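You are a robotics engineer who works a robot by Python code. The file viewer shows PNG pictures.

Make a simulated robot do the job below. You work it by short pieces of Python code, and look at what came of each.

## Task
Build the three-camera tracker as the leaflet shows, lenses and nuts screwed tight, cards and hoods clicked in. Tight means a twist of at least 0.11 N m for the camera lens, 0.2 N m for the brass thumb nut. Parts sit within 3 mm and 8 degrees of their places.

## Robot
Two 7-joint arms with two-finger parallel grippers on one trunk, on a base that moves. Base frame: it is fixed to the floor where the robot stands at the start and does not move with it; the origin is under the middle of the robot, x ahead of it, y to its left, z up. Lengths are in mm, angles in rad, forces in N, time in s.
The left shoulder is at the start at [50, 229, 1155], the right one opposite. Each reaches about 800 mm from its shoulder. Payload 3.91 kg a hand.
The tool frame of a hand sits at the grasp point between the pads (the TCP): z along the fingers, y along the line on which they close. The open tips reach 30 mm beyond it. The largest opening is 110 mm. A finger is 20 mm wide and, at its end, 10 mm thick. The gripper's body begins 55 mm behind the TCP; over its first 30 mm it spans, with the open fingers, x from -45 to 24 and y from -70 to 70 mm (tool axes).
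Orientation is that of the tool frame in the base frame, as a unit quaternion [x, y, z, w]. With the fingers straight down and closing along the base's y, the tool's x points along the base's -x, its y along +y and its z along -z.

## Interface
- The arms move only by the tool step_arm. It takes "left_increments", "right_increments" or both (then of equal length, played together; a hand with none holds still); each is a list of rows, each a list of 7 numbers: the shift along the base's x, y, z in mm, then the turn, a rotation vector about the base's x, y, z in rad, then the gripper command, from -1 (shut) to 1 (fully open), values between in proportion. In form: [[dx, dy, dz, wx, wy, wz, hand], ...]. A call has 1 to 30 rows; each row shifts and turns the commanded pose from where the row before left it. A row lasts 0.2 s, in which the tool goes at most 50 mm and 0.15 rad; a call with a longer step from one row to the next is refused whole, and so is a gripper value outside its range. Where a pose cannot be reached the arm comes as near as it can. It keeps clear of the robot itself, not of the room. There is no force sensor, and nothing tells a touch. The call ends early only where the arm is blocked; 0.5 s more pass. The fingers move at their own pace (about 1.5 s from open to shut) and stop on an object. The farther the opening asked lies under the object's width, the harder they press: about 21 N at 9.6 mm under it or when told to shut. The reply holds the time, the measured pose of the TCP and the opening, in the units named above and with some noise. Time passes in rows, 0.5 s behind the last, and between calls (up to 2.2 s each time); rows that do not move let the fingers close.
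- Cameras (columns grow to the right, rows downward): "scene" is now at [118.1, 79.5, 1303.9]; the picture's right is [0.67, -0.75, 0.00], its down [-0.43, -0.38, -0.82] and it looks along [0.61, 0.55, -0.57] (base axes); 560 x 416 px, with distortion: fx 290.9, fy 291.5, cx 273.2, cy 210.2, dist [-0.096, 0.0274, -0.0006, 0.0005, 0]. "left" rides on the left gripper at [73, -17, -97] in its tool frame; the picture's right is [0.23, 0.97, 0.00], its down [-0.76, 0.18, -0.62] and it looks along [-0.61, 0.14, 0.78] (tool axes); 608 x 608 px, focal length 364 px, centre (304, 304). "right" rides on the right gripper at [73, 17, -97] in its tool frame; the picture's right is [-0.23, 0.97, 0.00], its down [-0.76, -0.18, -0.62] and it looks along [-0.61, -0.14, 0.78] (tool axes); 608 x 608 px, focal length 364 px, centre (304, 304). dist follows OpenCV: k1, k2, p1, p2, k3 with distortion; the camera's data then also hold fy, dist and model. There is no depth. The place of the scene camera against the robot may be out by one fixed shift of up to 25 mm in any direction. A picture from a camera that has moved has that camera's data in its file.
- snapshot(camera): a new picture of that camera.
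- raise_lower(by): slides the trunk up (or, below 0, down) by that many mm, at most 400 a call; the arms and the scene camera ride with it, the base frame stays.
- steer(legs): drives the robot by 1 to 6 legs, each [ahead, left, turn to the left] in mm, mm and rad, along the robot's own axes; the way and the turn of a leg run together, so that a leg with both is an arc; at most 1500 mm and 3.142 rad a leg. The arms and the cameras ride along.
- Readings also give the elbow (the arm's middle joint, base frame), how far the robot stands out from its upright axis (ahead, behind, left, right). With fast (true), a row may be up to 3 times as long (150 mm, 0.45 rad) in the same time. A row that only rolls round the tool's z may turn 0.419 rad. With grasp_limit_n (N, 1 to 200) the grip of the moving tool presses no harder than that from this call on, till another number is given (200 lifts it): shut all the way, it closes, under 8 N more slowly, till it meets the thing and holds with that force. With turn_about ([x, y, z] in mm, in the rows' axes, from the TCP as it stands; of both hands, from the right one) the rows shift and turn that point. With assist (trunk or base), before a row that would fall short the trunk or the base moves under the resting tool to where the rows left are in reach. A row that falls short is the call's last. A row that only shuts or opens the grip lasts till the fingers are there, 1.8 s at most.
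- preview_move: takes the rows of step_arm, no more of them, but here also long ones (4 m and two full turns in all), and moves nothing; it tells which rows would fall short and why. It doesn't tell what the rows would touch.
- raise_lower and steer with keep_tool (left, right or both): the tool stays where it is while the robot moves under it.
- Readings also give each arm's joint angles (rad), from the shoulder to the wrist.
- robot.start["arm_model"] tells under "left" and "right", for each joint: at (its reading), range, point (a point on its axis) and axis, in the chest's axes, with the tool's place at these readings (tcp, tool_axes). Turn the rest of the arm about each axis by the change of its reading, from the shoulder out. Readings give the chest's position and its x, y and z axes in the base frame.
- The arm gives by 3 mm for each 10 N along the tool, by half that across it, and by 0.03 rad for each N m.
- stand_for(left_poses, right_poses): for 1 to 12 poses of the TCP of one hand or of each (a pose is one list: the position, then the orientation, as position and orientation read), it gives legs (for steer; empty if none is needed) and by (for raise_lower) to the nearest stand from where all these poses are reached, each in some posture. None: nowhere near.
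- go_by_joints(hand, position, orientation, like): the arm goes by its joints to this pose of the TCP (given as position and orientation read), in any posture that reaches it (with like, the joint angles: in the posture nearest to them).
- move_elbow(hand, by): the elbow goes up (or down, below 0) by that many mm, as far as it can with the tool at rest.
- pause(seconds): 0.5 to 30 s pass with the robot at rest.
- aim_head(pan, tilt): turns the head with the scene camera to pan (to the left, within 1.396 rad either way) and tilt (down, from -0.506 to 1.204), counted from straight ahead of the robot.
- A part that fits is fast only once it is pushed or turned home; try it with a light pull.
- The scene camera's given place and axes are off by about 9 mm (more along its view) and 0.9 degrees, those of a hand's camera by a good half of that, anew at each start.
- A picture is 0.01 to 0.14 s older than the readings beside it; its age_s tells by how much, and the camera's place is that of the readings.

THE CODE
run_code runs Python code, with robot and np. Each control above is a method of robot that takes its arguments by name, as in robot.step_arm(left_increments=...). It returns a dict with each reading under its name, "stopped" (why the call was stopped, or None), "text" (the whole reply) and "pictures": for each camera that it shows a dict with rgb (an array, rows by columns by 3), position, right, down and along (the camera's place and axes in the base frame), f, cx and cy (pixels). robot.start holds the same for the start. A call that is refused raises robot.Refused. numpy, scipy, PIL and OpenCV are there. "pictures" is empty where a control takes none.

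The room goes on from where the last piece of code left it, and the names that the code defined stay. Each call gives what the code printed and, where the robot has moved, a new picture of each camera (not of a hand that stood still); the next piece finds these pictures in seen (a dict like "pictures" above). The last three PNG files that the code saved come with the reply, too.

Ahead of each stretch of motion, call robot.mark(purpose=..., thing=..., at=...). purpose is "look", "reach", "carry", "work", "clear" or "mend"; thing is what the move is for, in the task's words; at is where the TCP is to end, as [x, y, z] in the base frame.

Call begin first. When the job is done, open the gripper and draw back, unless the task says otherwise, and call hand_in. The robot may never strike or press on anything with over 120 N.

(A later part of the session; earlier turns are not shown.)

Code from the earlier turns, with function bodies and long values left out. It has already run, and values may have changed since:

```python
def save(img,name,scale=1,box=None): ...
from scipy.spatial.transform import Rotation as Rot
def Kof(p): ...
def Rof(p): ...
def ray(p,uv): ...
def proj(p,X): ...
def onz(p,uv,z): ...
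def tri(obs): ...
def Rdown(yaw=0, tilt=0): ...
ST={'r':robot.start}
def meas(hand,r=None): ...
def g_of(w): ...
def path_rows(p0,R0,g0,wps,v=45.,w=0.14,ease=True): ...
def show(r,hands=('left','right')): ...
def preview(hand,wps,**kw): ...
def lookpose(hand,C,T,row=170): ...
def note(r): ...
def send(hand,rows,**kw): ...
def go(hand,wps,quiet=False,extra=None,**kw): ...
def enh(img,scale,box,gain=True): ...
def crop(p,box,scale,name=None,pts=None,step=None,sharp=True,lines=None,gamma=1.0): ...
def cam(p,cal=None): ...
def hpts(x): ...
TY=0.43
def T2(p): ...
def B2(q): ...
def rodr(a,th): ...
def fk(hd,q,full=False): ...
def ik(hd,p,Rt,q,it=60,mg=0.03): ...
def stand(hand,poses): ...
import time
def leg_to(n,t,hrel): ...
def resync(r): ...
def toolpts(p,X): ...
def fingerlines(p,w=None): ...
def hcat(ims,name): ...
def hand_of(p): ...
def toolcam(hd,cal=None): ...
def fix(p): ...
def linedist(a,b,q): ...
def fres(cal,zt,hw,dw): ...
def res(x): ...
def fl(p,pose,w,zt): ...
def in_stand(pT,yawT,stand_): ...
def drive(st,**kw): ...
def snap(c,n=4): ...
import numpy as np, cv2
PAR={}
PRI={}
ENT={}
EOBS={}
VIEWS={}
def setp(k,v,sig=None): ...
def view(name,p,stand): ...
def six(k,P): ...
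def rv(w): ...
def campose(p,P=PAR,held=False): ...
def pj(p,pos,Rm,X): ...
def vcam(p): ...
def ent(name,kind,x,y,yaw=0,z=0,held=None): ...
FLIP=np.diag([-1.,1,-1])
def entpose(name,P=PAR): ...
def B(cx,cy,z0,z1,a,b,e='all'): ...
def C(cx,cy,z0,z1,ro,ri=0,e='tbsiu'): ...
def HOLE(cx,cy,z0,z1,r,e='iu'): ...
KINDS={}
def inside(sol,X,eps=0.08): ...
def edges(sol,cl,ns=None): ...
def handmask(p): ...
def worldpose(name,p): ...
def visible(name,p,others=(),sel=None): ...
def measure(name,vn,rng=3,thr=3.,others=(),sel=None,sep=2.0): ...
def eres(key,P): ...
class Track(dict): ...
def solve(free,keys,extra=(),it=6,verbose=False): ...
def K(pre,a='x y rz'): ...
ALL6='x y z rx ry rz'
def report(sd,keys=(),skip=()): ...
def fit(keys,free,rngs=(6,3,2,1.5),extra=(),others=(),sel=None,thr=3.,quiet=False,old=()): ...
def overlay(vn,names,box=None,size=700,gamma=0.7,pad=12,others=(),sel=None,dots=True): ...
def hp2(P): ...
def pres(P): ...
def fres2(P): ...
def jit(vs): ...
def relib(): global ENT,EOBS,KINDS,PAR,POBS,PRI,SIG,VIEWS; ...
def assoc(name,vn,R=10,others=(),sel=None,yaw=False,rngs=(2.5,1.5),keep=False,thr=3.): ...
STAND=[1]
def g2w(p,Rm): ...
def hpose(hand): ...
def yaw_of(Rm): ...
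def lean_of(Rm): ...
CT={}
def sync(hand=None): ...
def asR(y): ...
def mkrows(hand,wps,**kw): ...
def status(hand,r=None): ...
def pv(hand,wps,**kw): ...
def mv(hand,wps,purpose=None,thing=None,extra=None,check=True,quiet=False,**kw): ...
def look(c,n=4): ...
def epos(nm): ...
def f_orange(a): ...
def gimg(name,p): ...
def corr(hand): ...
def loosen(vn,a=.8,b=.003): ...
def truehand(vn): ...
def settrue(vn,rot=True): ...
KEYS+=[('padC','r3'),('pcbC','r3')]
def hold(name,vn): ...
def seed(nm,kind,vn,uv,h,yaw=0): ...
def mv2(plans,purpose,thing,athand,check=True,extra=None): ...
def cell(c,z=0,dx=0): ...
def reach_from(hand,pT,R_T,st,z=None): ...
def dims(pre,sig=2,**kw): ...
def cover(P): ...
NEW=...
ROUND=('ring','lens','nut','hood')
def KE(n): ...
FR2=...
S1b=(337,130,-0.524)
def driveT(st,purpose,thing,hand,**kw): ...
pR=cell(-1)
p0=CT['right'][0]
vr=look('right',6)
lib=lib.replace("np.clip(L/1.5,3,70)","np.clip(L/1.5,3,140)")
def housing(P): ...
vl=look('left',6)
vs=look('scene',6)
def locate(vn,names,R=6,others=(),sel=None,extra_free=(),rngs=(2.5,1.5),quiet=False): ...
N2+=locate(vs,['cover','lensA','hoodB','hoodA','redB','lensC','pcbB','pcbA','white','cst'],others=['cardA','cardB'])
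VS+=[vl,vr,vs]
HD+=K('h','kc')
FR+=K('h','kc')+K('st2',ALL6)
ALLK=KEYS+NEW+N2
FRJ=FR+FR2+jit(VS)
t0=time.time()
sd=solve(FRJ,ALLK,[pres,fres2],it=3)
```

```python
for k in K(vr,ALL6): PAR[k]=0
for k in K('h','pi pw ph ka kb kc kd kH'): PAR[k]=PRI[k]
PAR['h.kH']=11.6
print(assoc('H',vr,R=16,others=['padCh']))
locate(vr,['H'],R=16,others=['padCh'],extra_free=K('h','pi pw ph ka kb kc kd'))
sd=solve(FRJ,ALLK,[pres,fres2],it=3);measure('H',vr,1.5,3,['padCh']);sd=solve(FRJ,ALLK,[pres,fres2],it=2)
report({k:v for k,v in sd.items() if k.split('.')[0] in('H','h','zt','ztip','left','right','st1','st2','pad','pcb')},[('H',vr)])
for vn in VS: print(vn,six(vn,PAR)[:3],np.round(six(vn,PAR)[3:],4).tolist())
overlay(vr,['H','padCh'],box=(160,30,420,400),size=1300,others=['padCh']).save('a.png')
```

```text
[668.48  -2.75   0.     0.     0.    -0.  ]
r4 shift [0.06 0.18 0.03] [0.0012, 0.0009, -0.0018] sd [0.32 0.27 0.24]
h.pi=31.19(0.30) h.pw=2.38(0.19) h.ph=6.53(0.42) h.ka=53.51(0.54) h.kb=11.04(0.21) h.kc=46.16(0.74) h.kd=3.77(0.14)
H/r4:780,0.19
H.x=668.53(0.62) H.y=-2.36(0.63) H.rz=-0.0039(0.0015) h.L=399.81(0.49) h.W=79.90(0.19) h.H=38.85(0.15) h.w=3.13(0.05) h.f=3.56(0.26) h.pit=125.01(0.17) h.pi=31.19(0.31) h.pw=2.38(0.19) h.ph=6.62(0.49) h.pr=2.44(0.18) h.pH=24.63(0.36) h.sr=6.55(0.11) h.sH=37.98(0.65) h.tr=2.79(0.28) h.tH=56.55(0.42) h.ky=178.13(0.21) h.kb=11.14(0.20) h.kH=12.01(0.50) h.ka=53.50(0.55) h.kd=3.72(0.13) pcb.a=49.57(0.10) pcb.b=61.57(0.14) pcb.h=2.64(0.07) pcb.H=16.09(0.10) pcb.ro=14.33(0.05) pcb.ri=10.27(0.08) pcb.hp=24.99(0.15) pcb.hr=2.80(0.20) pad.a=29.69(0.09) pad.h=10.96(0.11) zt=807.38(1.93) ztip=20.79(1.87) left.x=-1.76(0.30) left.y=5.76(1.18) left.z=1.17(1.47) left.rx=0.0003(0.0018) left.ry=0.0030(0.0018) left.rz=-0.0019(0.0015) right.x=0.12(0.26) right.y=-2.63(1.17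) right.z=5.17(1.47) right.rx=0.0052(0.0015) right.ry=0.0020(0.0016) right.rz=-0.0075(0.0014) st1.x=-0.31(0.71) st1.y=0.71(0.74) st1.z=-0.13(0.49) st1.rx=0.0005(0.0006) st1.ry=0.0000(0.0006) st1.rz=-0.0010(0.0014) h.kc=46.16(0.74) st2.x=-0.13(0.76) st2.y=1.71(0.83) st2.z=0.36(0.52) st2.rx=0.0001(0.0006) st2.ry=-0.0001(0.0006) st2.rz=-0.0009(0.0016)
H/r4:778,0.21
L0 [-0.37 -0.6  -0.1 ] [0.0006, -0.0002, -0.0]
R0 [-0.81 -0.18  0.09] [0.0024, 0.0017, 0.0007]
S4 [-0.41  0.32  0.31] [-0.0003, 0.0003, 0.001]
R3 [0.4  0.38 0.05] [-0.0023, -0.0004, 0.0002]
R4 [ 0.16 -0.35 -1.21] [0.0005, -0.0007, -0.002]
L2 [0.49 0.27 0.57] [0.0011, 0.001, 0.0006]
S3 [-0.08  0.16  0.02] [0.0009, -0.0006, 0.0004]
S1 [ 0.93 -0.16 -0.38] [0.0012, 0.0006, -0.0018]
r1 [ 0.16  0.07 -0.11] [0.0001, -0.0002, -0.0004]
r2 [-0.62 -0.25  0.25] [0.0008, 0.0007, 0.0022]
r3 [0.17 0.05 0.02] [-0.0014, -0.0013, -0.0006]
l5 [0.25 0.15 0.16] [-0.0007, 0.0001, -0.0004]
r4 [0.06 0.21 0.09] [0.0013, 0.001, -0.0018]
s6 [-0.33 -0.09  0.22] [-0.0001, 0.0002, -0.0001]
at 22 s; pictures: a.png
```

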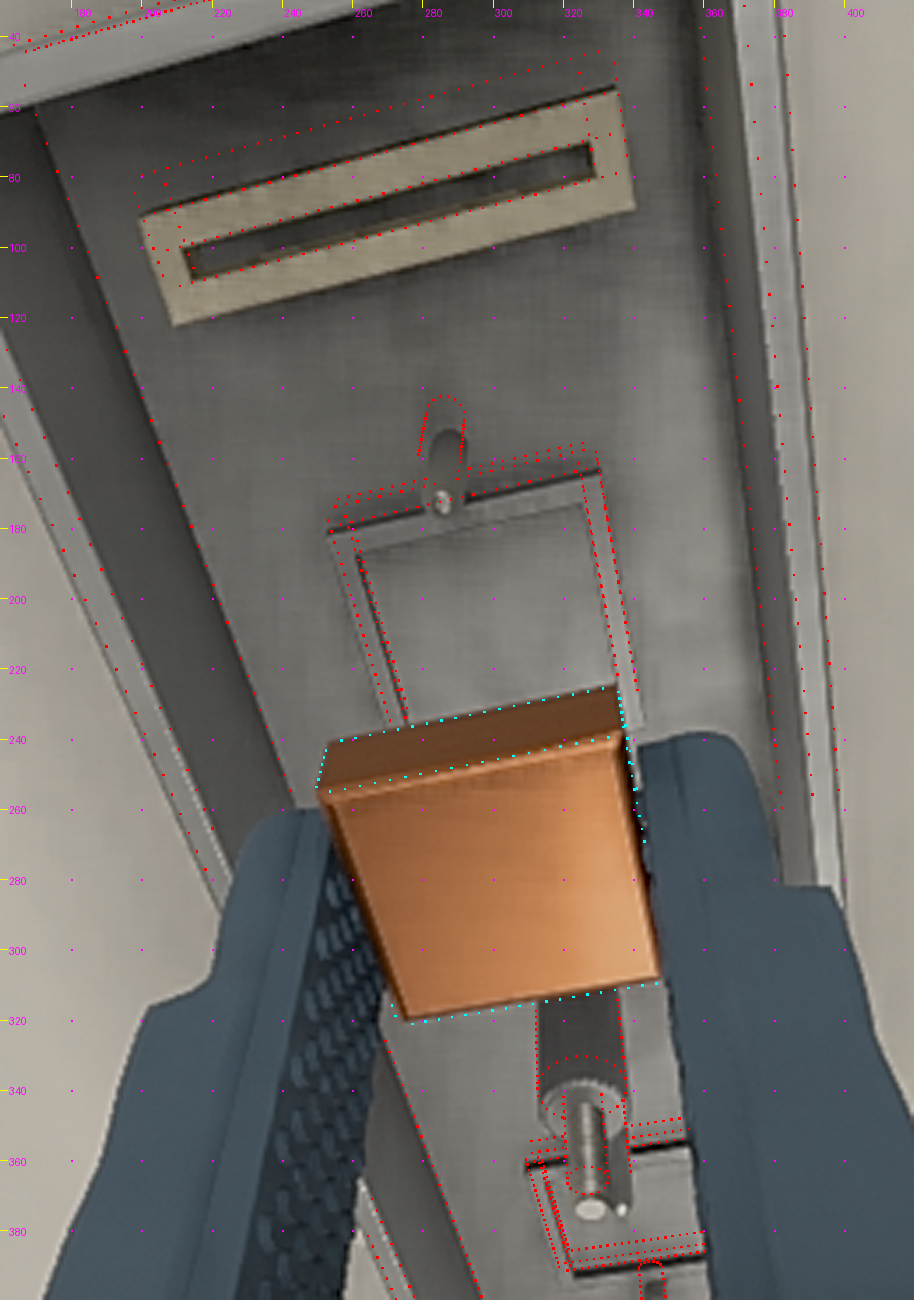

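```python
lib2=r'''
def assoc(name,vn,R=6,others=(),sel=None,yaw=False,rngs=(2.5,1.5),keep=False,thr=3.):
    """line the model up in this one picture (search +-R mm), keep the measured edge points"""
    p=VIEWS[vn];sv={k:PAR[k] for k in K(name,ALL6)};G=gimg(name,p)
    uv,nr,ok,_=visible(name,p,others,sel)
    if ok.sum()<5: EOBS.pop((name,vn),None);return
    if R:
        gx=cv2.Sobel(G,cv2.CV_32F,1,0)/8;gy=cv2.Sobel(G,cv2.CV_32F,0,1)/8;n=nr[ok];best=(-1,)
        held=bool(ENT[name]['held']);pos,Rm=campose(p,held=held);o,Re=entpose(name);X,_,_=edges(KINDS[ENT[name]['kind']](PAR),(pos-o)@Re);Xw=X[ok]@Re.T+o
        dist=np.linalg.norm(Xw-pos,axis=1);wt=(dist.min()/dist)**2;stp=np.percentile(dist,20)/p['f']*0.9;g=np.arange(-R,R+1e-6,stp);g-=g.mean()
        for dx in g:
            for dy in g:
                u=pj(p,pos,Rm,Xw+[dx,dy,0]);a=np.clip(np.round(u[:,0]).astype(int),0,gx.shape[1]-1);b=np.clip(np.round(u[:,1]).astype(int),0,gx.shape[0]-1)
                sc=(wt*np.sqrt(np.linalg.norm(gx[b,a]*n[:,:1]+gy[b,a]*n[:,1:],axis=1))).sum()
                if sc>best[0]: best=(sc,dx,dy)
        PAR[name+'.x']+=best[1]*(-1 if held else 1);PAR[name+'.y']+=best[2]
    for rg in rngs:
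        measure(name,vn,rg,thr,others,sel);solve(K(name,'x y rz' if yaw else 'x y'),[(name,vn)],it=2)
    measure(name,vn,rngs[-1],thr,others,sel)
    out=six(name,PAR)
    if not keep: PAR.update(sv)
    return out
'''
exec(lib2)
for k in K(vr,ALL6): PAR[k]=0
print(assoc('H',vr,R=7,others=['padCh']))
locate(vr,['H'],R=7,others=['padCh'],extra_free=K('h','pi pw ph ka kb kc kd'))
sd=solve(FRJ,ALLK,[pres,fres2],it=3);measure('H',vr,1.5,3,['padCh']);sd=solve(FRJ,ALLK,[pres,fres2],it=2)
report({k:v for k,v in sd.items() if k.split('.')[0] in('H','h','zt','ztip','left','right','st1','st2','pad','pcb')},[('H',vr)])
for vn in VS: print(vn,six(vn,PAR)[:3],np.round(six(vn,PAR)[3:],4).tolist())
overlay(vr,['H','padCh'],box=(160,30,420,400),size=1300,others=['padCh']).save('a.png')
```

```text
[668.53   1.01   0.     0.     0.    -0.  ]
r4 shift [-0.11 -2.85  0.48] [-0.0031, 0.0003, -0.0018] sd [0.32 0.26 0.26]
h.pi=31.10(0.31) h.pw=2.45(0.19) h.ph=5.48(0.39) h.ka=53.67(0.47) h.kb=11.13(0.13) h.kc=46.19(0.98) h.kd=3.58(0.14)
H/r4:823,0.22
H.x=668.35(0.62) H.y=-2.25(0.63) H.rz=-0.0040(0.0015) h.L=399.34(0.48) h.W=79.87(0.19) h.H=38.82(0.15) h.w=3.17(0.05) h.f=3.57(0.26) h.pit=124.91(0.17) h.pi=31.07(0.29) h.pw=2.48(0.18) h.ph=5.38(0.45) h.pr=2.39(0.17) h.pH=24.62(0.36) h.sr=6.60(0.11) h.sH=38.29(0.55) h.tr=2.78(0.24) h.tH=56.72(0.42) h.ky=178.03(0.21) h.kb=11.16(0.13) h.kH=11.97(0.48) h.ka=53.61(0.50) h.kd=3.55(0.14) pcb.a=49.56(0.10) pcb.b=61.55(0.14) pcb.h=2.63(0.07) pcb.H=16.08(0.10) pcb.ro=14.32(0.05) pcb.ri=10.27(0.08) pcb.hp=24.98(0.15) pcb.hr=2.80(0.20) pad.a=29.69(0.09) pad.h=10.95(0.11) zt=807.60(1.93) ztip=20.80(1.87) left.x=-1.71(0.30) left.y=5.69(1.18) left.z=1.21(1.47) left.rx=0.0000(0.0018) left.ry=0.0028(0.0018) left.rz=-0.0018(0.0015) right.x=0.16(0.26) right.y=-2.61(1.17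) right.z=5.07(1.47) right.rx=0.0054(0.0015) right.ry=0.0017(0.0016) right.rz=-0.0077(0.0014) st1.x=-0.58(0.71) st1.y=0.81(0.74) st1.z=-0.07(0.49) st1.rx=0.0006(0.0006) st1.ry=0.0000(0.0006) st1.rz=-0.0009(0.0014) h.kc=46.18(0.99) st2.x=-0.45(0.76) st2.y=0.45(0.83) st2.z=0.41(0.51) st2.rx=-0.0003(0.0006) st2.ry=-0.0001(0.0006) st2.rz=-0.0010(0.0016)
H/r4:880,0.21
L0 [-0.31 -0.62 -0.19] [0.0005, -0.0001, 0.0]
R0 [-0.75  0.04  0.1 ] [0.0025, 0.0016, 0.0006]
S4 [-0.43 -0.04  0.33] [-0.0005, 0.0003, 0.0009]
R3 [0.34 0.51 0.05] [-0.0018, -0.0001, 0.0008]
R4 [ 0.14 -0.22 -1.21] [0.001, -0.0005, -0.0022]
L2 [0.45 0.04 0.43] [0.001, 0.0009, 0.0006]
S3 [-0.09  0.14  0.03] [0.0006, -0.0007, 0.0002]
S1 [ 0.98 -0.27 -0.45] [0.001, 0.0006, -0.002]
r1 [ 0.17  0.24 -0.06] [0.0005, -0.0001, -0.0004]
r2 [-0.61 -0.08  0.31] [0.0011, 0.0008, 0.0021]
r3 [0.18 0.19 0.11] [-0.001, -0.0012, -0.0006]
l5 [0.22 0.97 0.13] [0.0003, 0.0001, 0.0001]
r4 [ 0.03 -1.32  0.15] [-0.0017, 0.0001, -0.0017]
s6 [-0.31  0.43  0.25] [0.0006, 0.0002, 0.0003]
at 22 s; pictures: a.png
```

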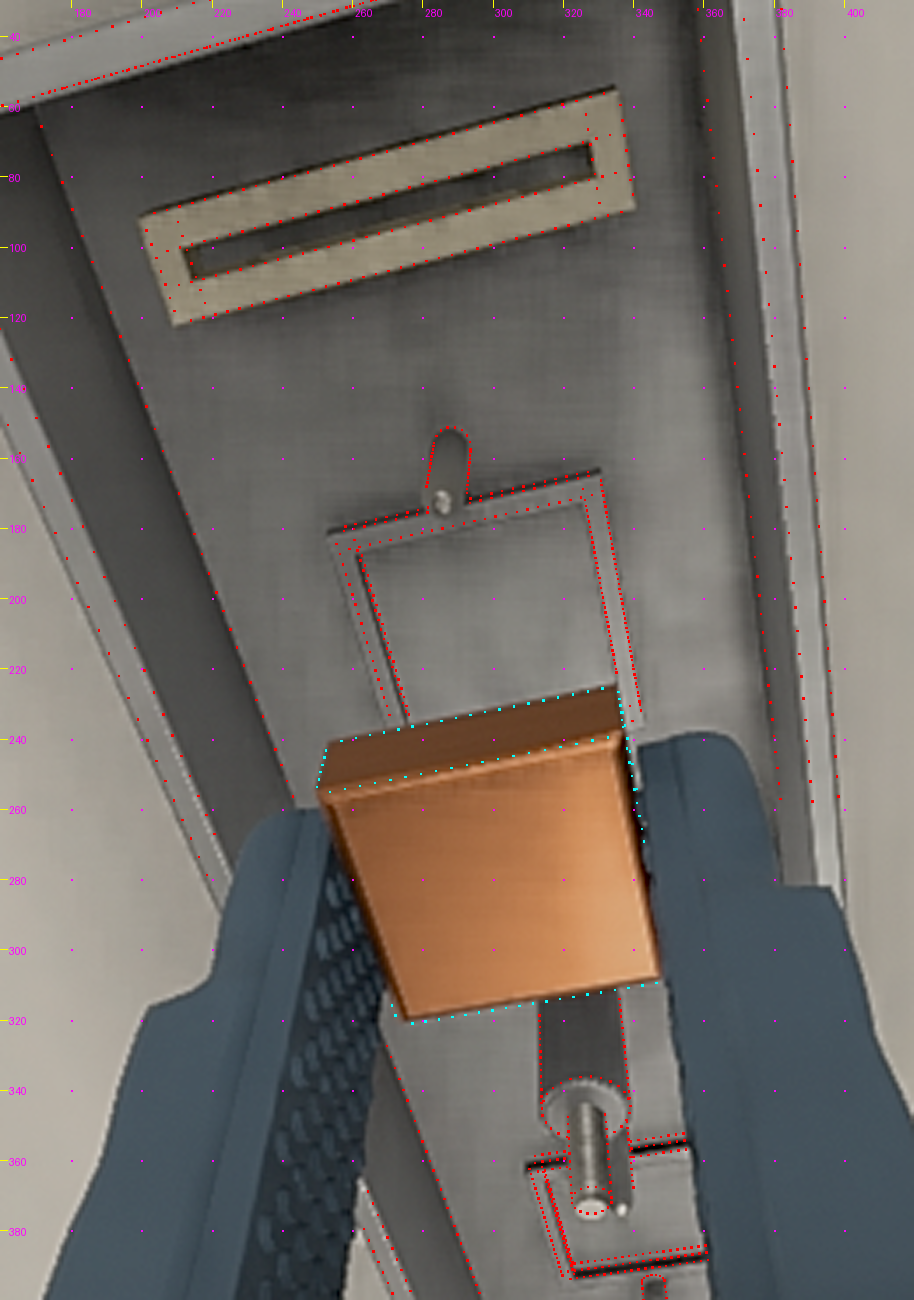

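```python
def aim(hn,pos,yaw=None,handyaw=None,level=False):
    """hand pose that puts held thing hn at pos with this yaw"""
    s=six(hn,PAR);hy=handyaw if handyaw is not None else yaw-s[5];Rh=Rdown(hy)
    if level: Rh=Rot.from_euler('z',hy)*Rot.from_rotvec([-s[3],-s[4],0])*Rot.from_quat([0,1,0,0])
    return np.array(pos,float)-Rh.apply(FLIP@s[:3]),Rh
PAR['padCh.y']=0;PAR['padCh.rz']=-np.pi/2;PAR['padCh.rx']=PAR['padCh.ry']=0
fit([('padCh',vr)],['padCh.x'],rngs=(2,1.5),thr=8);print(six('padCh',PAR))
settrue(vr)
p,Rm=aim('padCh',cell(-1,PAR['h.ph']+4),PAR['H.rz']);print(p)
mv('right',[(p+[0,0,30],Rm,None,20),(p,Rm,None,15)],'carry','orange pad to the right pocket')
vr=look('right',6);near=lambda c:(lambda X:np.abs(X[:,1]-c*125)<90)
locate(vr,['H'],R=3,others=['padCh'],sel=near(-1));settrue(vr)
def heldpos(hn,vn,c=None):
    o,Rm=worldpose(hn,VIEWS[vn]);oh,Rh=entpose('H');q=(o-oh)@Rh;Rl=Rh.T@Rm
    if c is not None: q[1]-=c*PAR['h.pit']
    print(hn,'in housing axes',q,'yaw %.3f'%np.arctan2(Rl[1,0],Rl[0,0]),'lean',np.round(Rl[:2,2],3).tolist());return q
heldpos('padCh',vr,-1)
overlay(vr,['H','padCh'],box=(200,130,400,340),size=1000,others=['padCh']).save('a.png')
```

```text
padCh.x=-0.44(0.03)
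padCh/r4:61,0.22
[ -0.44   0.   -24.11   0.     0.    -1.57]
true-cmd [ 1.3  -0.53  1.08] [-0.0005, -0.0012, -0.0018]
[ 667.85 -126.72  841.09]
t=23.2 right p=[ 666.96 -125.43  839.3 ] yaw=1.572 err=[-0.89  1.3  -1.8 ] rerr=[0.0007, -0.0004, 0.005] w=29.4 q=[1.68, 0.32, -2.1, 1.74, 1.59, -1.06, -0.7] elbow=[ 485. -314. 1173.] chest z=1153
r7 shift [ 0.8  -1.41  0.24] [0.0002, -0.0022, -0.0014] sd [0.25 0.14 0.13]

H/r7:576,0.27
true-cmd [ 0.21 -0.12 -1.51] [0.0008, -0.0026, 0.0036]
padCh in housing axes [ 0.28 -0.1   7.87] yaw 0.004 lean [-0.003, -0.001]
at 23 s; pictures: scene, right, a.png
```

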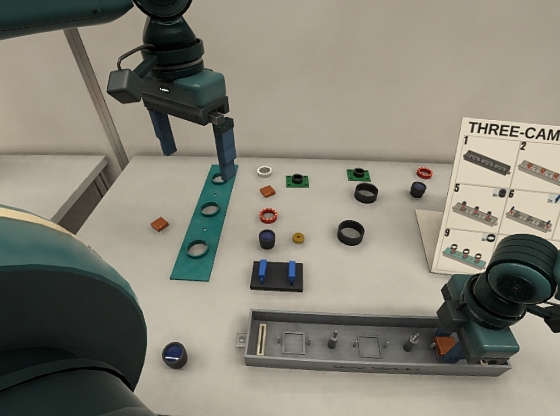

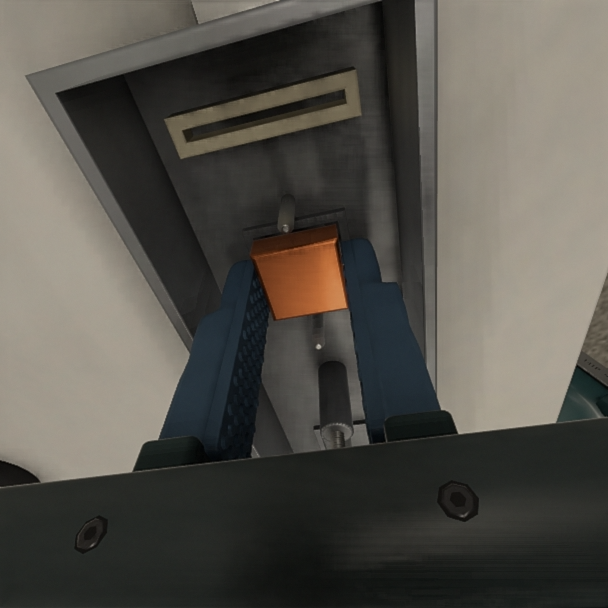

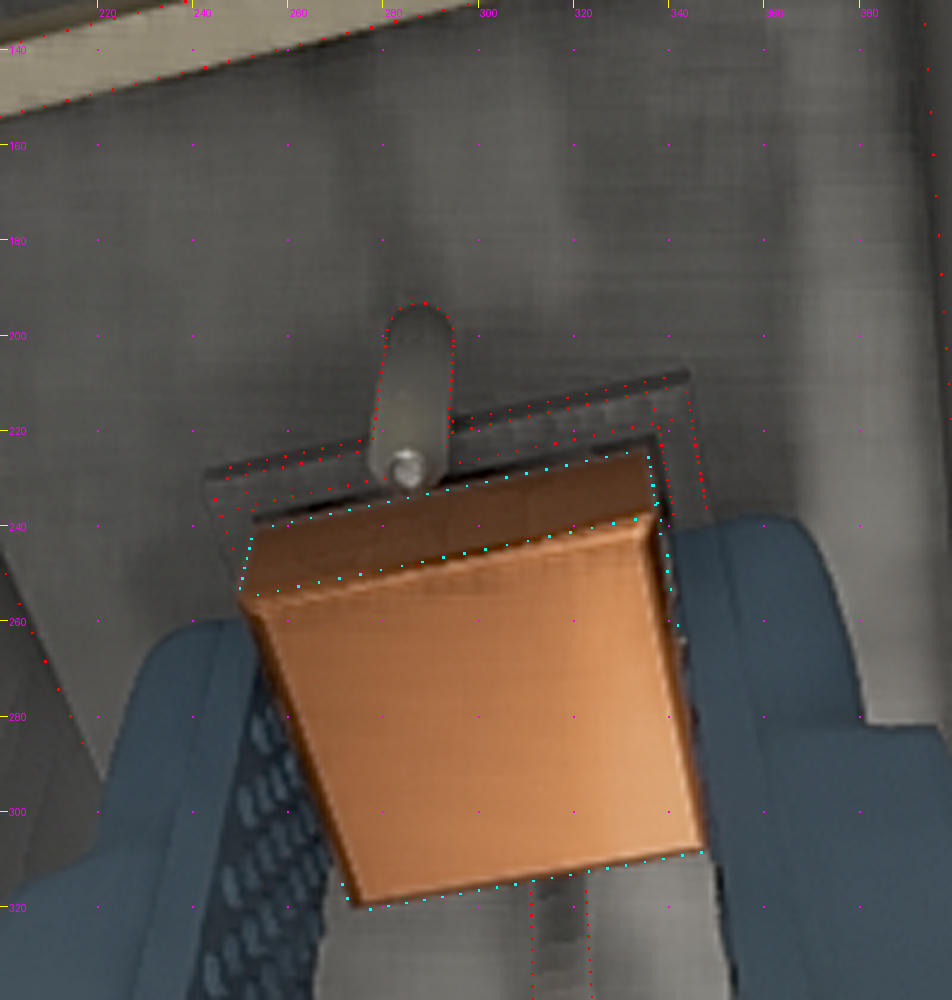

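```python
PAR['h.pw']=3;PAR['h.pi']=30.6
kk=[('H','r4'),('H','r7')]
for rg in(2.5,2,1.5):
    for n,v_ in kk: measure(n,v_,rg,1.5,['padCh'],near(-1))
    sd=solve(HD+['pcb.hp']+jit(['r4','r7']),kk+[k for k in KEYS if k[0]=='H'],[pres],it=3)
report(sd,kk);heldpos('padCh','r7',-1)
hcat([overlay('r7',['H','padCh'],box=(230,180,370,270),size=1000,others=['padCh'],gamma=0.6),overlay('r4',['H','padCh'],box=(240,140,350,240),size=700,others=['padCh'])],'a.png')
```

```text
h.L=399.35(0.15) h.W=79.91(0.07) h.H=38.76(0.11) h.w=3.38(0.04) h.f=3.68(0.19) h.pit=125.05(0.13) h.pi=31.20(0.29) h.pw=2.58(0.15) h.ph=7.13(0.46) h.pr=2.40(0.13) h.pH=24.60(0.33) h.sr=6.72(0.07) h.sH=38.01(0.27) h.tr=2.88(0.22) h.tH=56.72(0.38) h.ky=177.93(0.07) h.kb=11.03(0.08) h.kH=12.40(0.31) h.ka=53.67(0.23) h.kd=3.51(0.08) h.kc=46.44(0.35) pcb.hp=25.02(0.16)
H/r4:790,0.30 H/r7:638,0.23
padCh in housing axes [0.29 0.23 7.7 ] yaw 0.004 lean [-0.004, 0.001]
at 23 s; pictures: a.png
```

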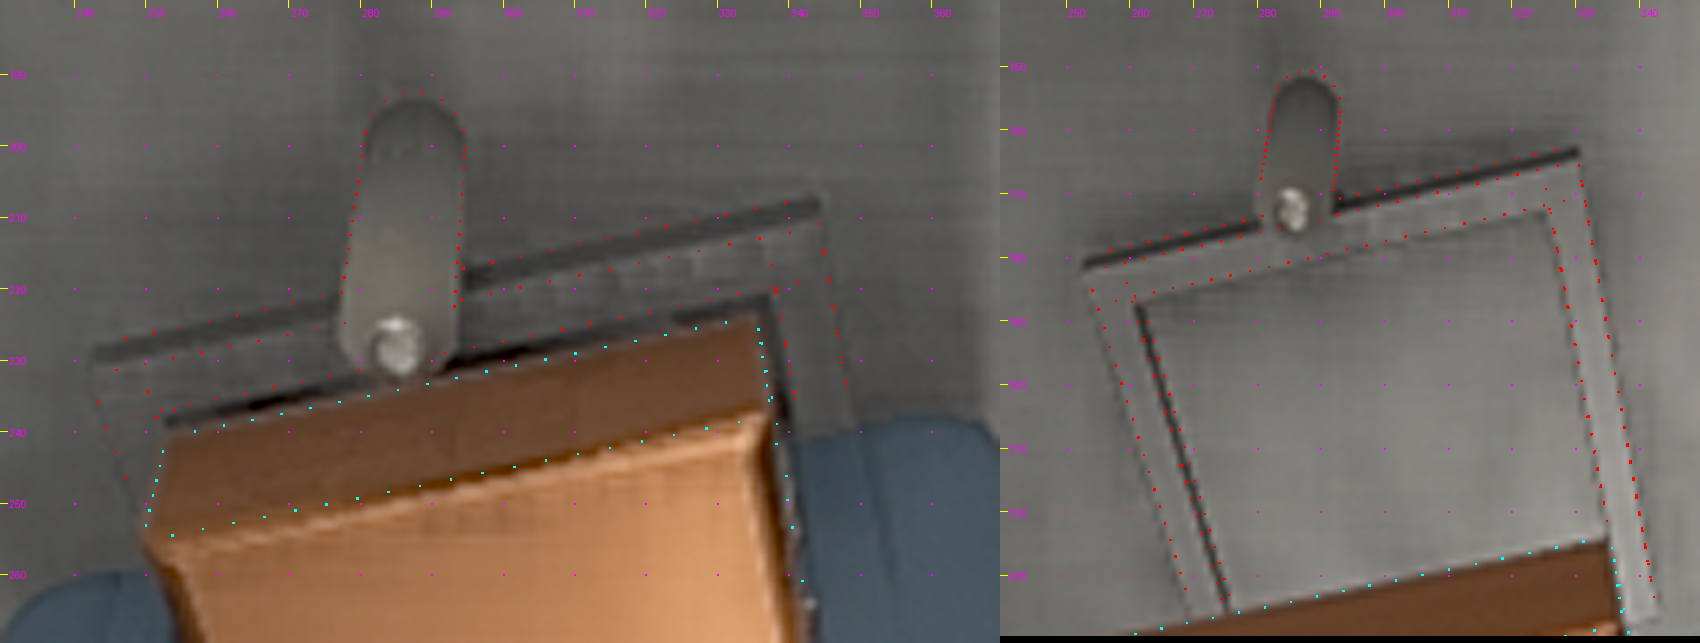

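```python
def toolray(hd,uv,axis,val):
    pos,Rm=campose(dict(cam=hd),held=True);d=Rm@np.array([(uv[0]-303.5)/364,(uv[1]-303.5)/364,1]);return pos+d*(val-pos[axis])/d[axis]
print([toolray('right',uv,0,9.5) for uv in[(396.5,282),(381,282),(202,316),(219,309),(425,358),(441,411)]])
p,Rm=truehand('r7');CT['right']=(p,CT['right'][1])
p,Rm=aim('padCh',cell(-1,PAR['h.f']-0.8),PAR['H.rz'])
mv('right',[([p[0],p[1],CT['right'][0][2]-0.5],Rm,None,3),(p,Rm,None,2.5)],'carry','orange pad into the right pocket',ease=False)
vr=look('right',6);locate(vr,['H'],R=2,others=['padCh'],sel=near(-1))
print(assoc('padCh',vr,R=1,thr=8));heldpos('padCh',vr,-1)
overlay(vr,['H','padCh'],box=(220,170,380,330),size=900,others=['padCh'],gamma=0.6).save('a.png')
```

```text
[array([ 9.5 , 29.06, -7.54]), array([ 9.5 , 24.96, -6.24]), array([  9.5 , -29.14,  -7.15]), array([  9.5 , -24.07,  -5.16]), array([  9.5 ,  29.51, -36.54]), array([  9.5 ,  29.04, -49.99])]
t=24.1 right p=[ 665.44 -126.64  837.28] yaw=1.563 err=[-2.41  0.22  2.69] rerr=[-0.0008, 0.0005, -0.0037] w=29.4 q=[1.67, 0.32, -2.1, 1.74, 1.58, -1.06, -0.69] elbow=[ 483. -313. 1172.] chest z=1153
r8 shift [1.31 0.05 0.36] [-0.0008, -0.0054, -0.0016] sd [0.23 0.13 0.13]

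H/r8:596,0.24
[ -0.52  -0.02 -24.11   0.     0.    -1.57]
padCh in housing axes [-0.39  0.14  5.97] yaw -0.005 lean [-0.005, 0.002]
at 24 s; pictures: scene, a.png
```

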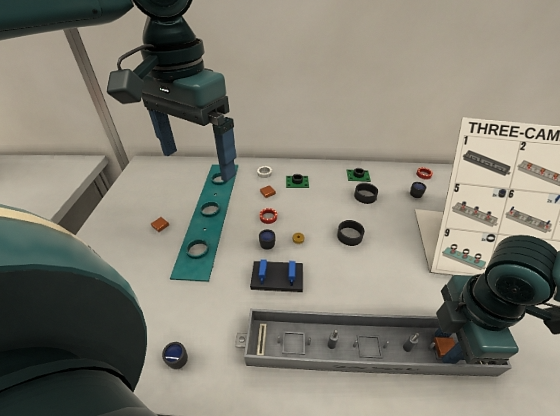

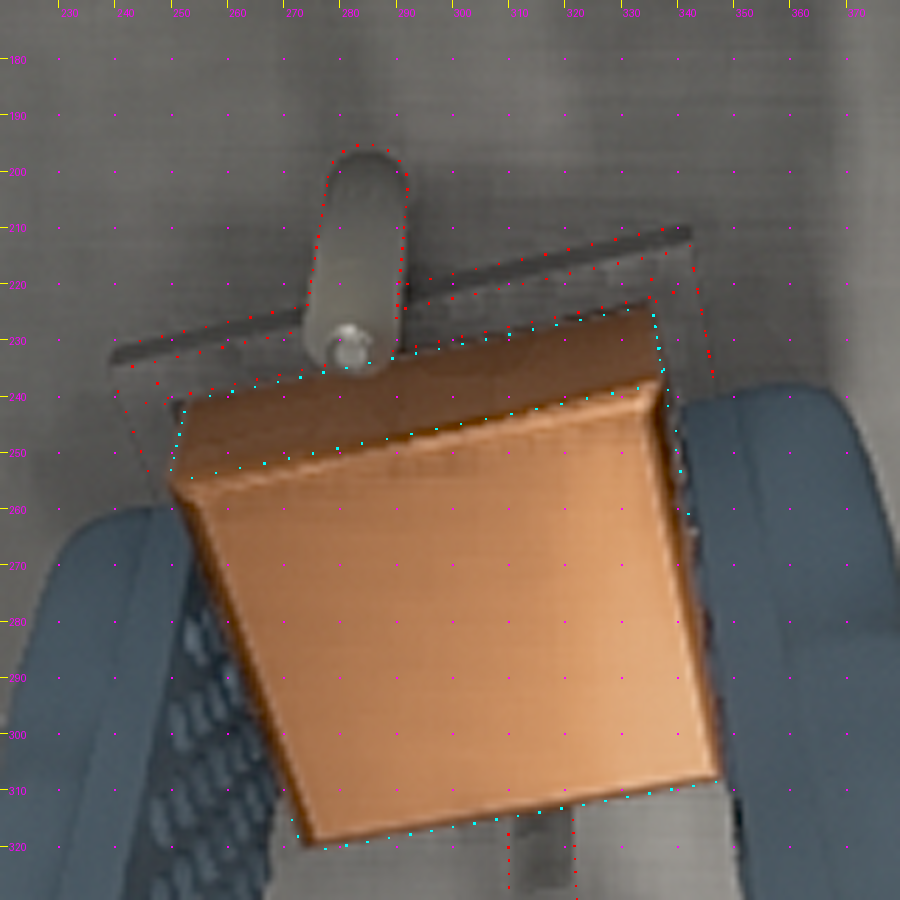

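```python
p,Rm=CT['right']
mv('right',[(p+[0.1,0,2.8],Rm,None,3),(p+[0.6,0,2.6],Rm,None,3),(p+[0.6,0,0.2],Rm,None,1.5)],'carry','orange pad into the right pocket',ease=False)
vr=look('right',6);locate(vr,['H'],R=2,others=['padCh'],sel=near(-1))
print(assoc('padCh',vr,R=1,thr=8));heldpos('padCh',vr,-1)
overlay(vr,['H','padCh'],box=(220,170,380,330),size=900,others=['padCh'],gamma=0.6).save('a.png')
```

```text
t=25.0 right p=[ 665.52 -126.55  837.31] yaw=1.565 err=[-2.93  0.31  2.52] rerr=[-0.0003, 0.0005, -0.0019] w=29.4 q=[1.67, 0.32, -2.1, 1.74, 1.58, -1.06, -0.7] elbow=[ 483. -313. 1172.] chest z=1153
r9 shift [1.25 0.05 0.37] [-0.0012, -0.0054, -0.0016] sd [0.23 0.13 0.13]

H/r9:601,0.25
[ -0.52   0.01 -24.11   0.     0.    -1.57]
padCh in housing axes [-0.36  0.19  5.98] yaw -0.003 lean [-0.005, 0.001]
at 25 s; pictures: scene, a.png
```

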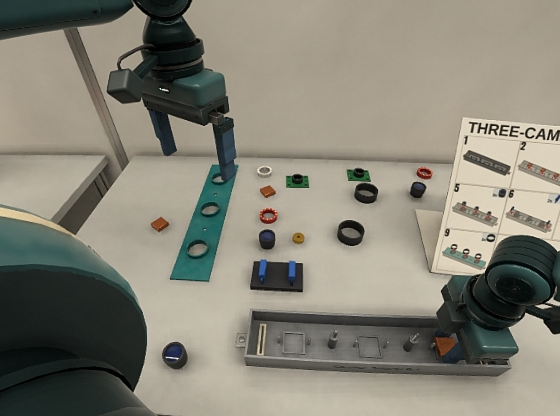

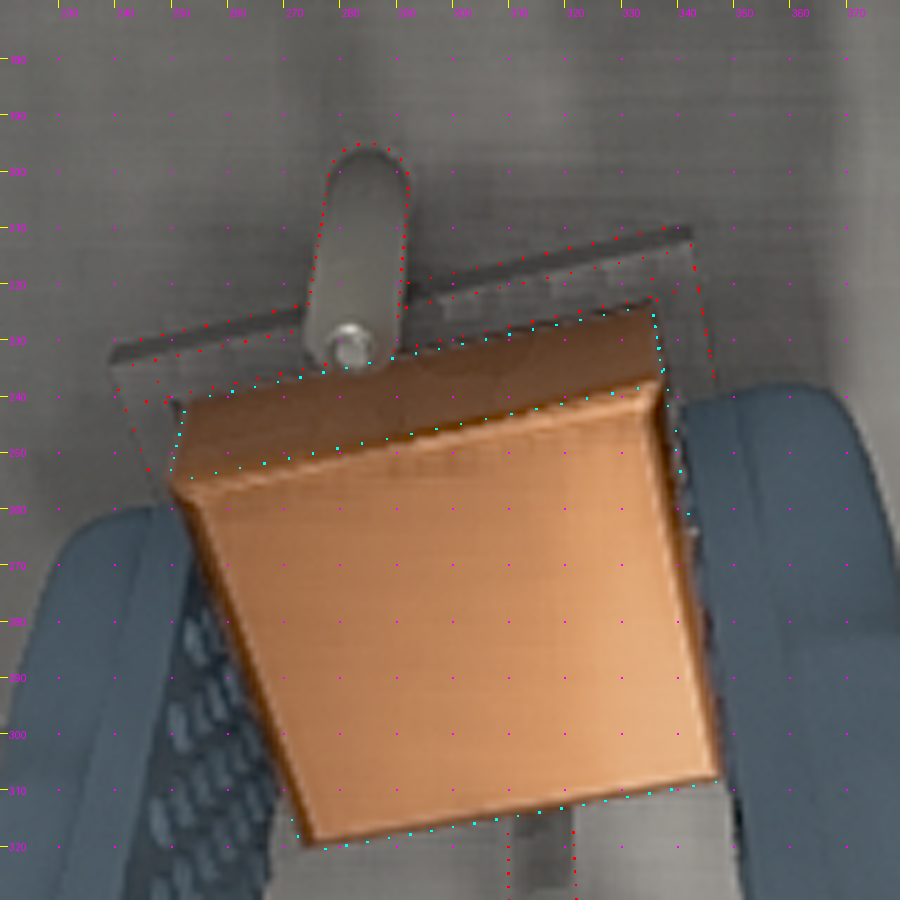

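```python
p,Rm=CT['right']
mv('right',[(p+[0,0,4.0],Rm,None,3)],'mend','orange pad on the pocket rim',ease=False)
vr=look('right',6);locate(vr,['H'],R=2,others=['padCh'],sel=near(-1))
print(assoc('padCh',vr,R=1,thr=8));heldpos('padCh',vr,-1)
overlay(vr,['H','padCh'],box=(220,170,380,330),size=900,others=['padCh'],gamma=0.6,dots=False).save('a.png')
```

```text
t=25.9 right p=[ 665.85 -126.35  837.73] yaw=1.565 err=[-2.6   0.51 -1.06] rerr=[0.0016, 0.0019, -0.0021] w=29.4 q=[1.68, 0.31, -2.11, 1.74, 1.6, -1.05, -0.7] elbow=[ 481. -312. 1176.] chest z=1154
r10 shift [ 1.5  -0.07  0.33] [-0.0024, -0.0051, -0.002] sd [0.24 0.13 0.13]

H/r10:590,0.23
[ -0.56   0.06 -24.11   0.     0.    -1.57]
padCh in housing axes [0.18 0.17 6.27] yaw -0.004 lean [-0.003, 0.001]
at 26 s; pictures: scene, a.png
```

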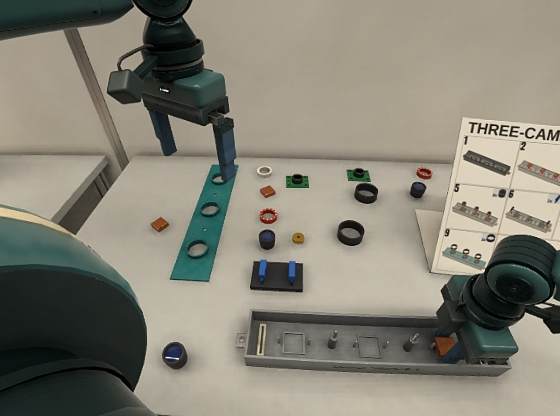

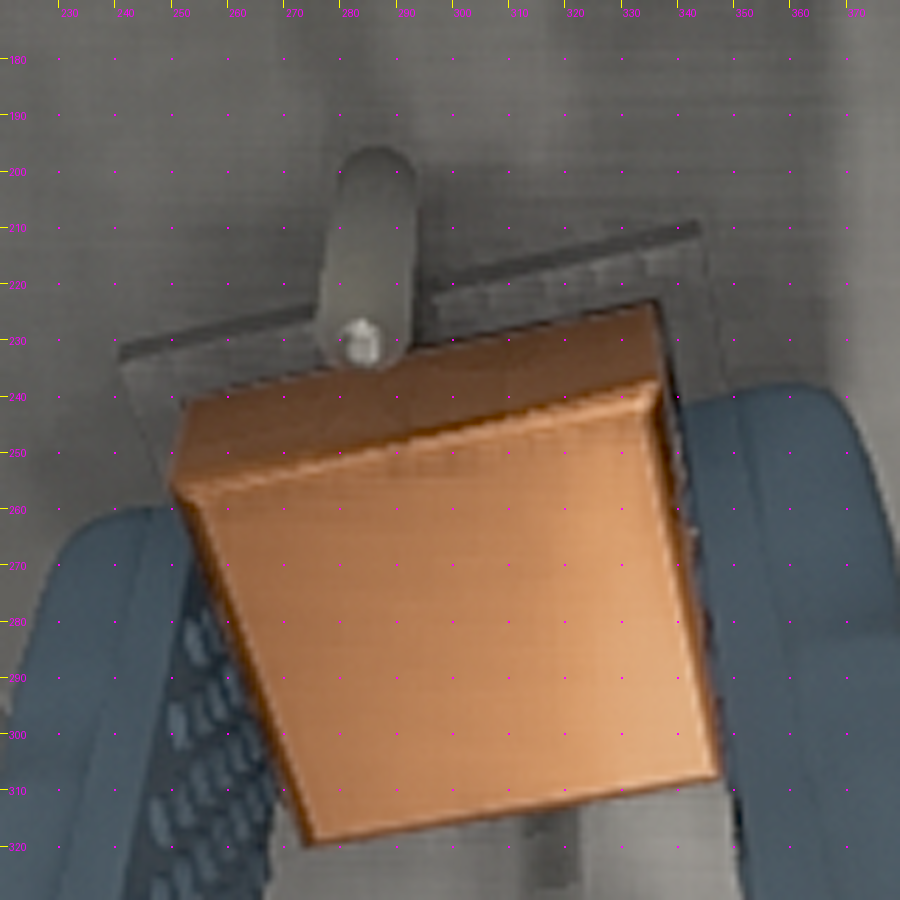

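```python
p,Rm=CT['right']
mv('right',[(p+[0,0,-4.0],Rm,None,1.5)],'carry','orange pad into the right pocket',ease=False)
vr=look('right',6);locate(vr,['H'],R=2,others=['padCh'],sel=near(-1))
print(assoc('padCh',vr,R=1,thr=8));heldpos('padCh',vr,-1)
overlay(vr,['H','padCh'],box=(220,170,380,330),size=900,others=['padCh'],gamma=0.6).save('a.png')
```

```text
t=26.6 right p=[ 665.81 -126.35  837.46] yaw=1.564 err=[-2.64  0.51  2.67] rerr=[0.0018, 0.0006, -0.0028] w=29.4 q=[1.68, 0.31, -2.11, 1.74, 1.59, -1.05, -0.7] elbow=[ 481. -312. 1176.] chest z=1154
r11 shift [ 1.49 -0.07  0.33] [-0.0025, -0.0051, -0.0019] sd [0.23 0.13 0.13]

H/r11:594,0.23
[ -0.52   0.04 -24.11   0.     0.    -1.57]
padCh in housing axes [0.17 0.15 6.  ] yaw -0.005 lean [-0.005, 0.001]
at 27 s; pictures: scene, a.png
```

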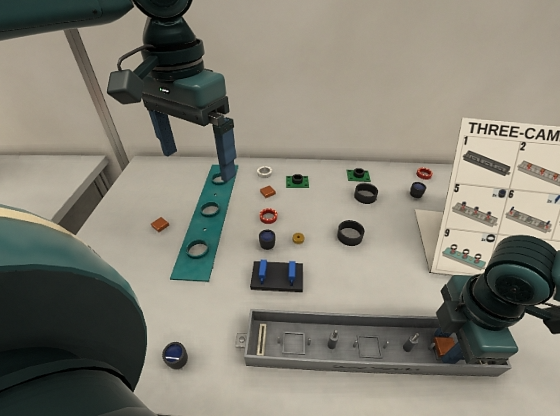

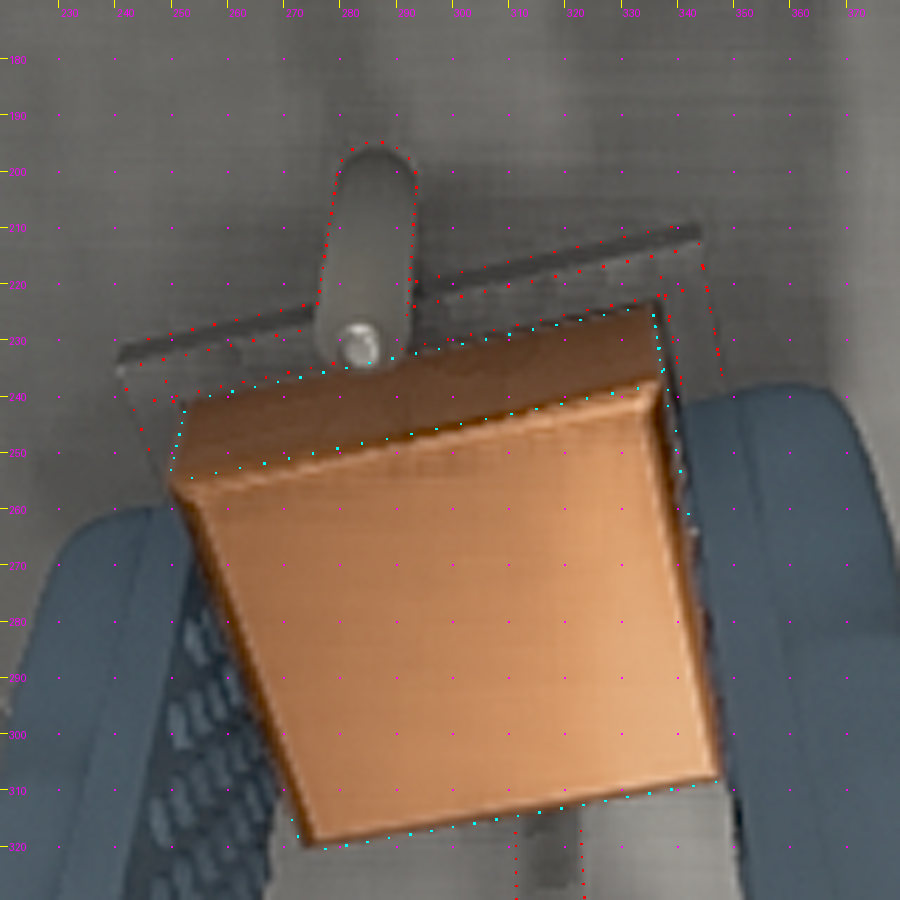

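```python
p,Rm=CT['right']
mv('right',[(p+[0,0,3.0],Rm,None,3),(None,None,37)],'clear','orange pad in the right pocket',ease=False)
vr=look('right',6);locate(vr,['H'],R=2,others=['padCh'],sel=near(-1))
def put(nm,c,z,yaw=0):
    q=cell(c,z);PAR[nm+'.x'],PAR[nm+'.y'],PAR[nm+'.z']=q[0],q[1],z;PAR[nm+'.rz']=PAR['H.rz']+yaw;PAR[nm+'.rx']=PAR[nm+'.ry']=0
ent('pad-1','pad',0,0);put('pad-1',-1,PAR['h.f'])
overlay(vr,['H','pad-1'],box=(220,170,380,330),size=900,others=['pad-1','H'],gamma=0.6).save('a.png')
```

```text
t=27.5 right p=[ 665.88 -125.96  837.56] yaw=1.564 err=[-2.57  0.9  -0.23] rerr=[0.0017, 0.0007, -0.0028] w=36.6 q=[1.68, 0.31, -2.11, 1.74, 1.59, -1.05, -0.69] elbow=[ 481. -312. 1176.] chest z=1154
r12 shift [ 1.52 -0.13  0.34] [-0.0025, -0.005, -0.0022] sd [0.23 0.16 0.14]

H/r12:576,0.23
at 28 s; pictures: scene, right, a.png
```

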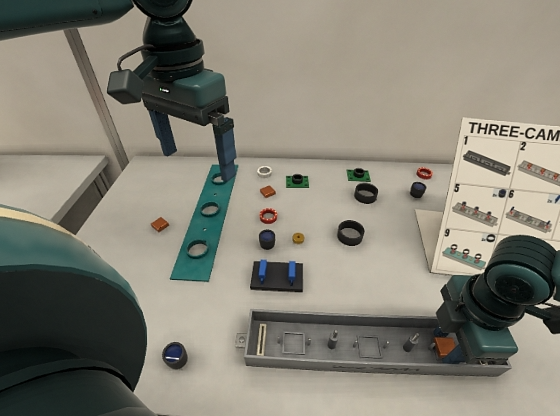

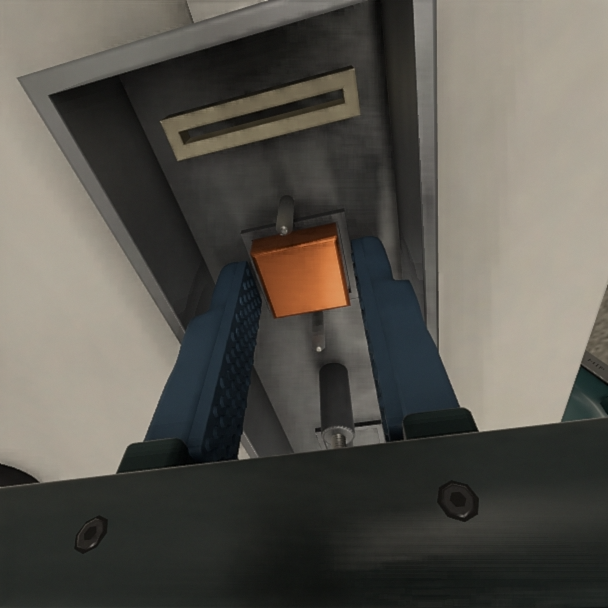

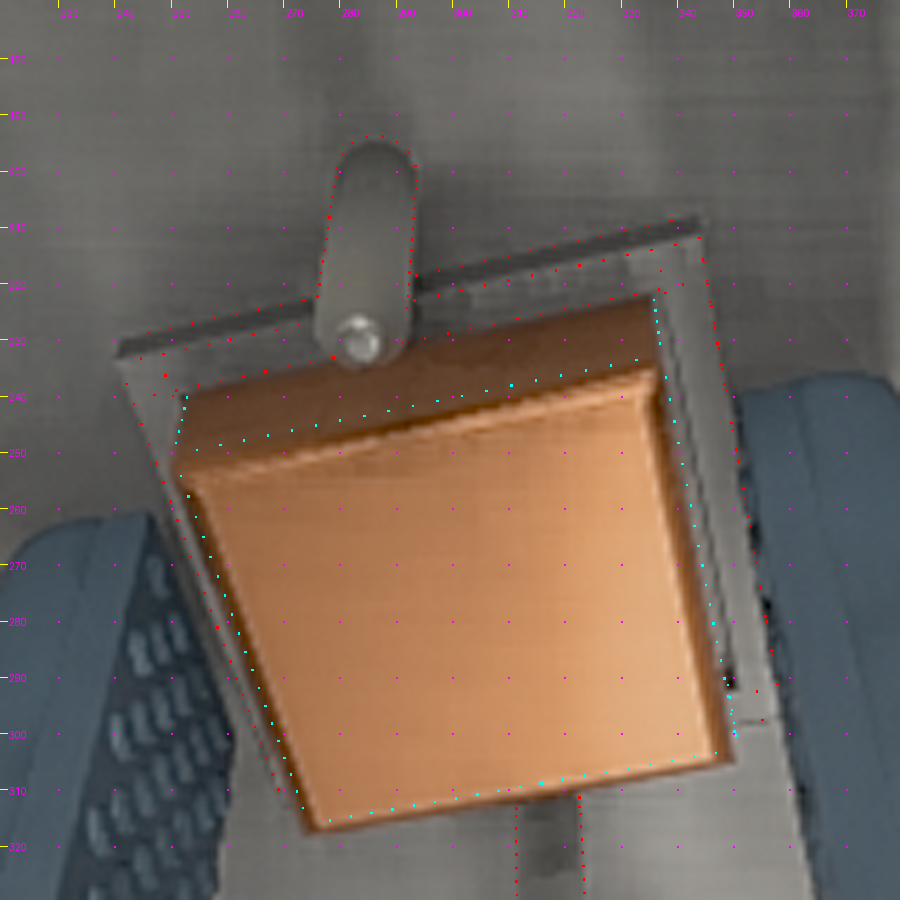

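```python
v12=vr
p,Rm=CT['right']
mv('right',[([p[0],p[1],892],Rm,None,25)],'clear','orange pad in the right pocket')
vr=look('right',6);locate(vr,['H'],R=3,others=['pad-1'],sel=near(-1))
kk=[('pad-1',v12),('pad-1',vr)]
sd=fit(kk,K('pad-1','x y z rz'),rngs=(3,2,1.5),thr=8,others=['H']);o,Rh=entpose('H');print((epos('pad-1')-o)@Rh)
sd=fit(kk,K('pad-1',ALL6),rngs=(1.5,),thr=8,others=['H']);print((epos('pad-1')-o)@Rh)
hcat([overlay(v12,['H','pad-1'],box=(220,170,380,330),size=800,others=['pad-1','H'],gamma=0.6),overlay(vr,['H','pad-1'],box=(235,140,365,270),size=800,others=['pad-1','H'],gamma=0.6)],'a.png')
```

```text
t=28.8 right p=[ 667.14 -124.94  892.29] yaw=1.564 err=[-1.31  1.91  0.29] rerr=[0.0006, -0.0001, -0.0031] w=36.6 q=[1.77, 0.36, -2.04, 1.8, 1.68, -1.15, -0.71] elbow=[ 472. -319. 1204.] chest z=1154
r13 shift [ 0.42 -0.79  0.59] [-0.0013, -0.0024, -0.0021] sd [0.33 0.33 0.25]

H/r13:687,0.34
pad-1.x=668.10(0.03) pad-1.y=-126.90(0.10) pad-1.z=4.93(0.13) pad-1.rz=-0.0095(0.0019)
pad-1/r12:63,0.17 pad-1/r13:94,0.23
[   0.25 -124.64    4.93]
pad-1.x=668.14(0.04) pad-1.y=-126.92(0.11) pad-1.z=4.97(0.14) pad-1.rx=-0.0036(0.0124) pad-1.ry=-0.0090(0.0051) pad-1.rz=-0.0111(0.0021)
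pad-1/r12:63,0.15 pad-1/r13:94,0.19
[   0.29 -124.67    4.97]
at 29 s; pictures: scene, right, a.png
```

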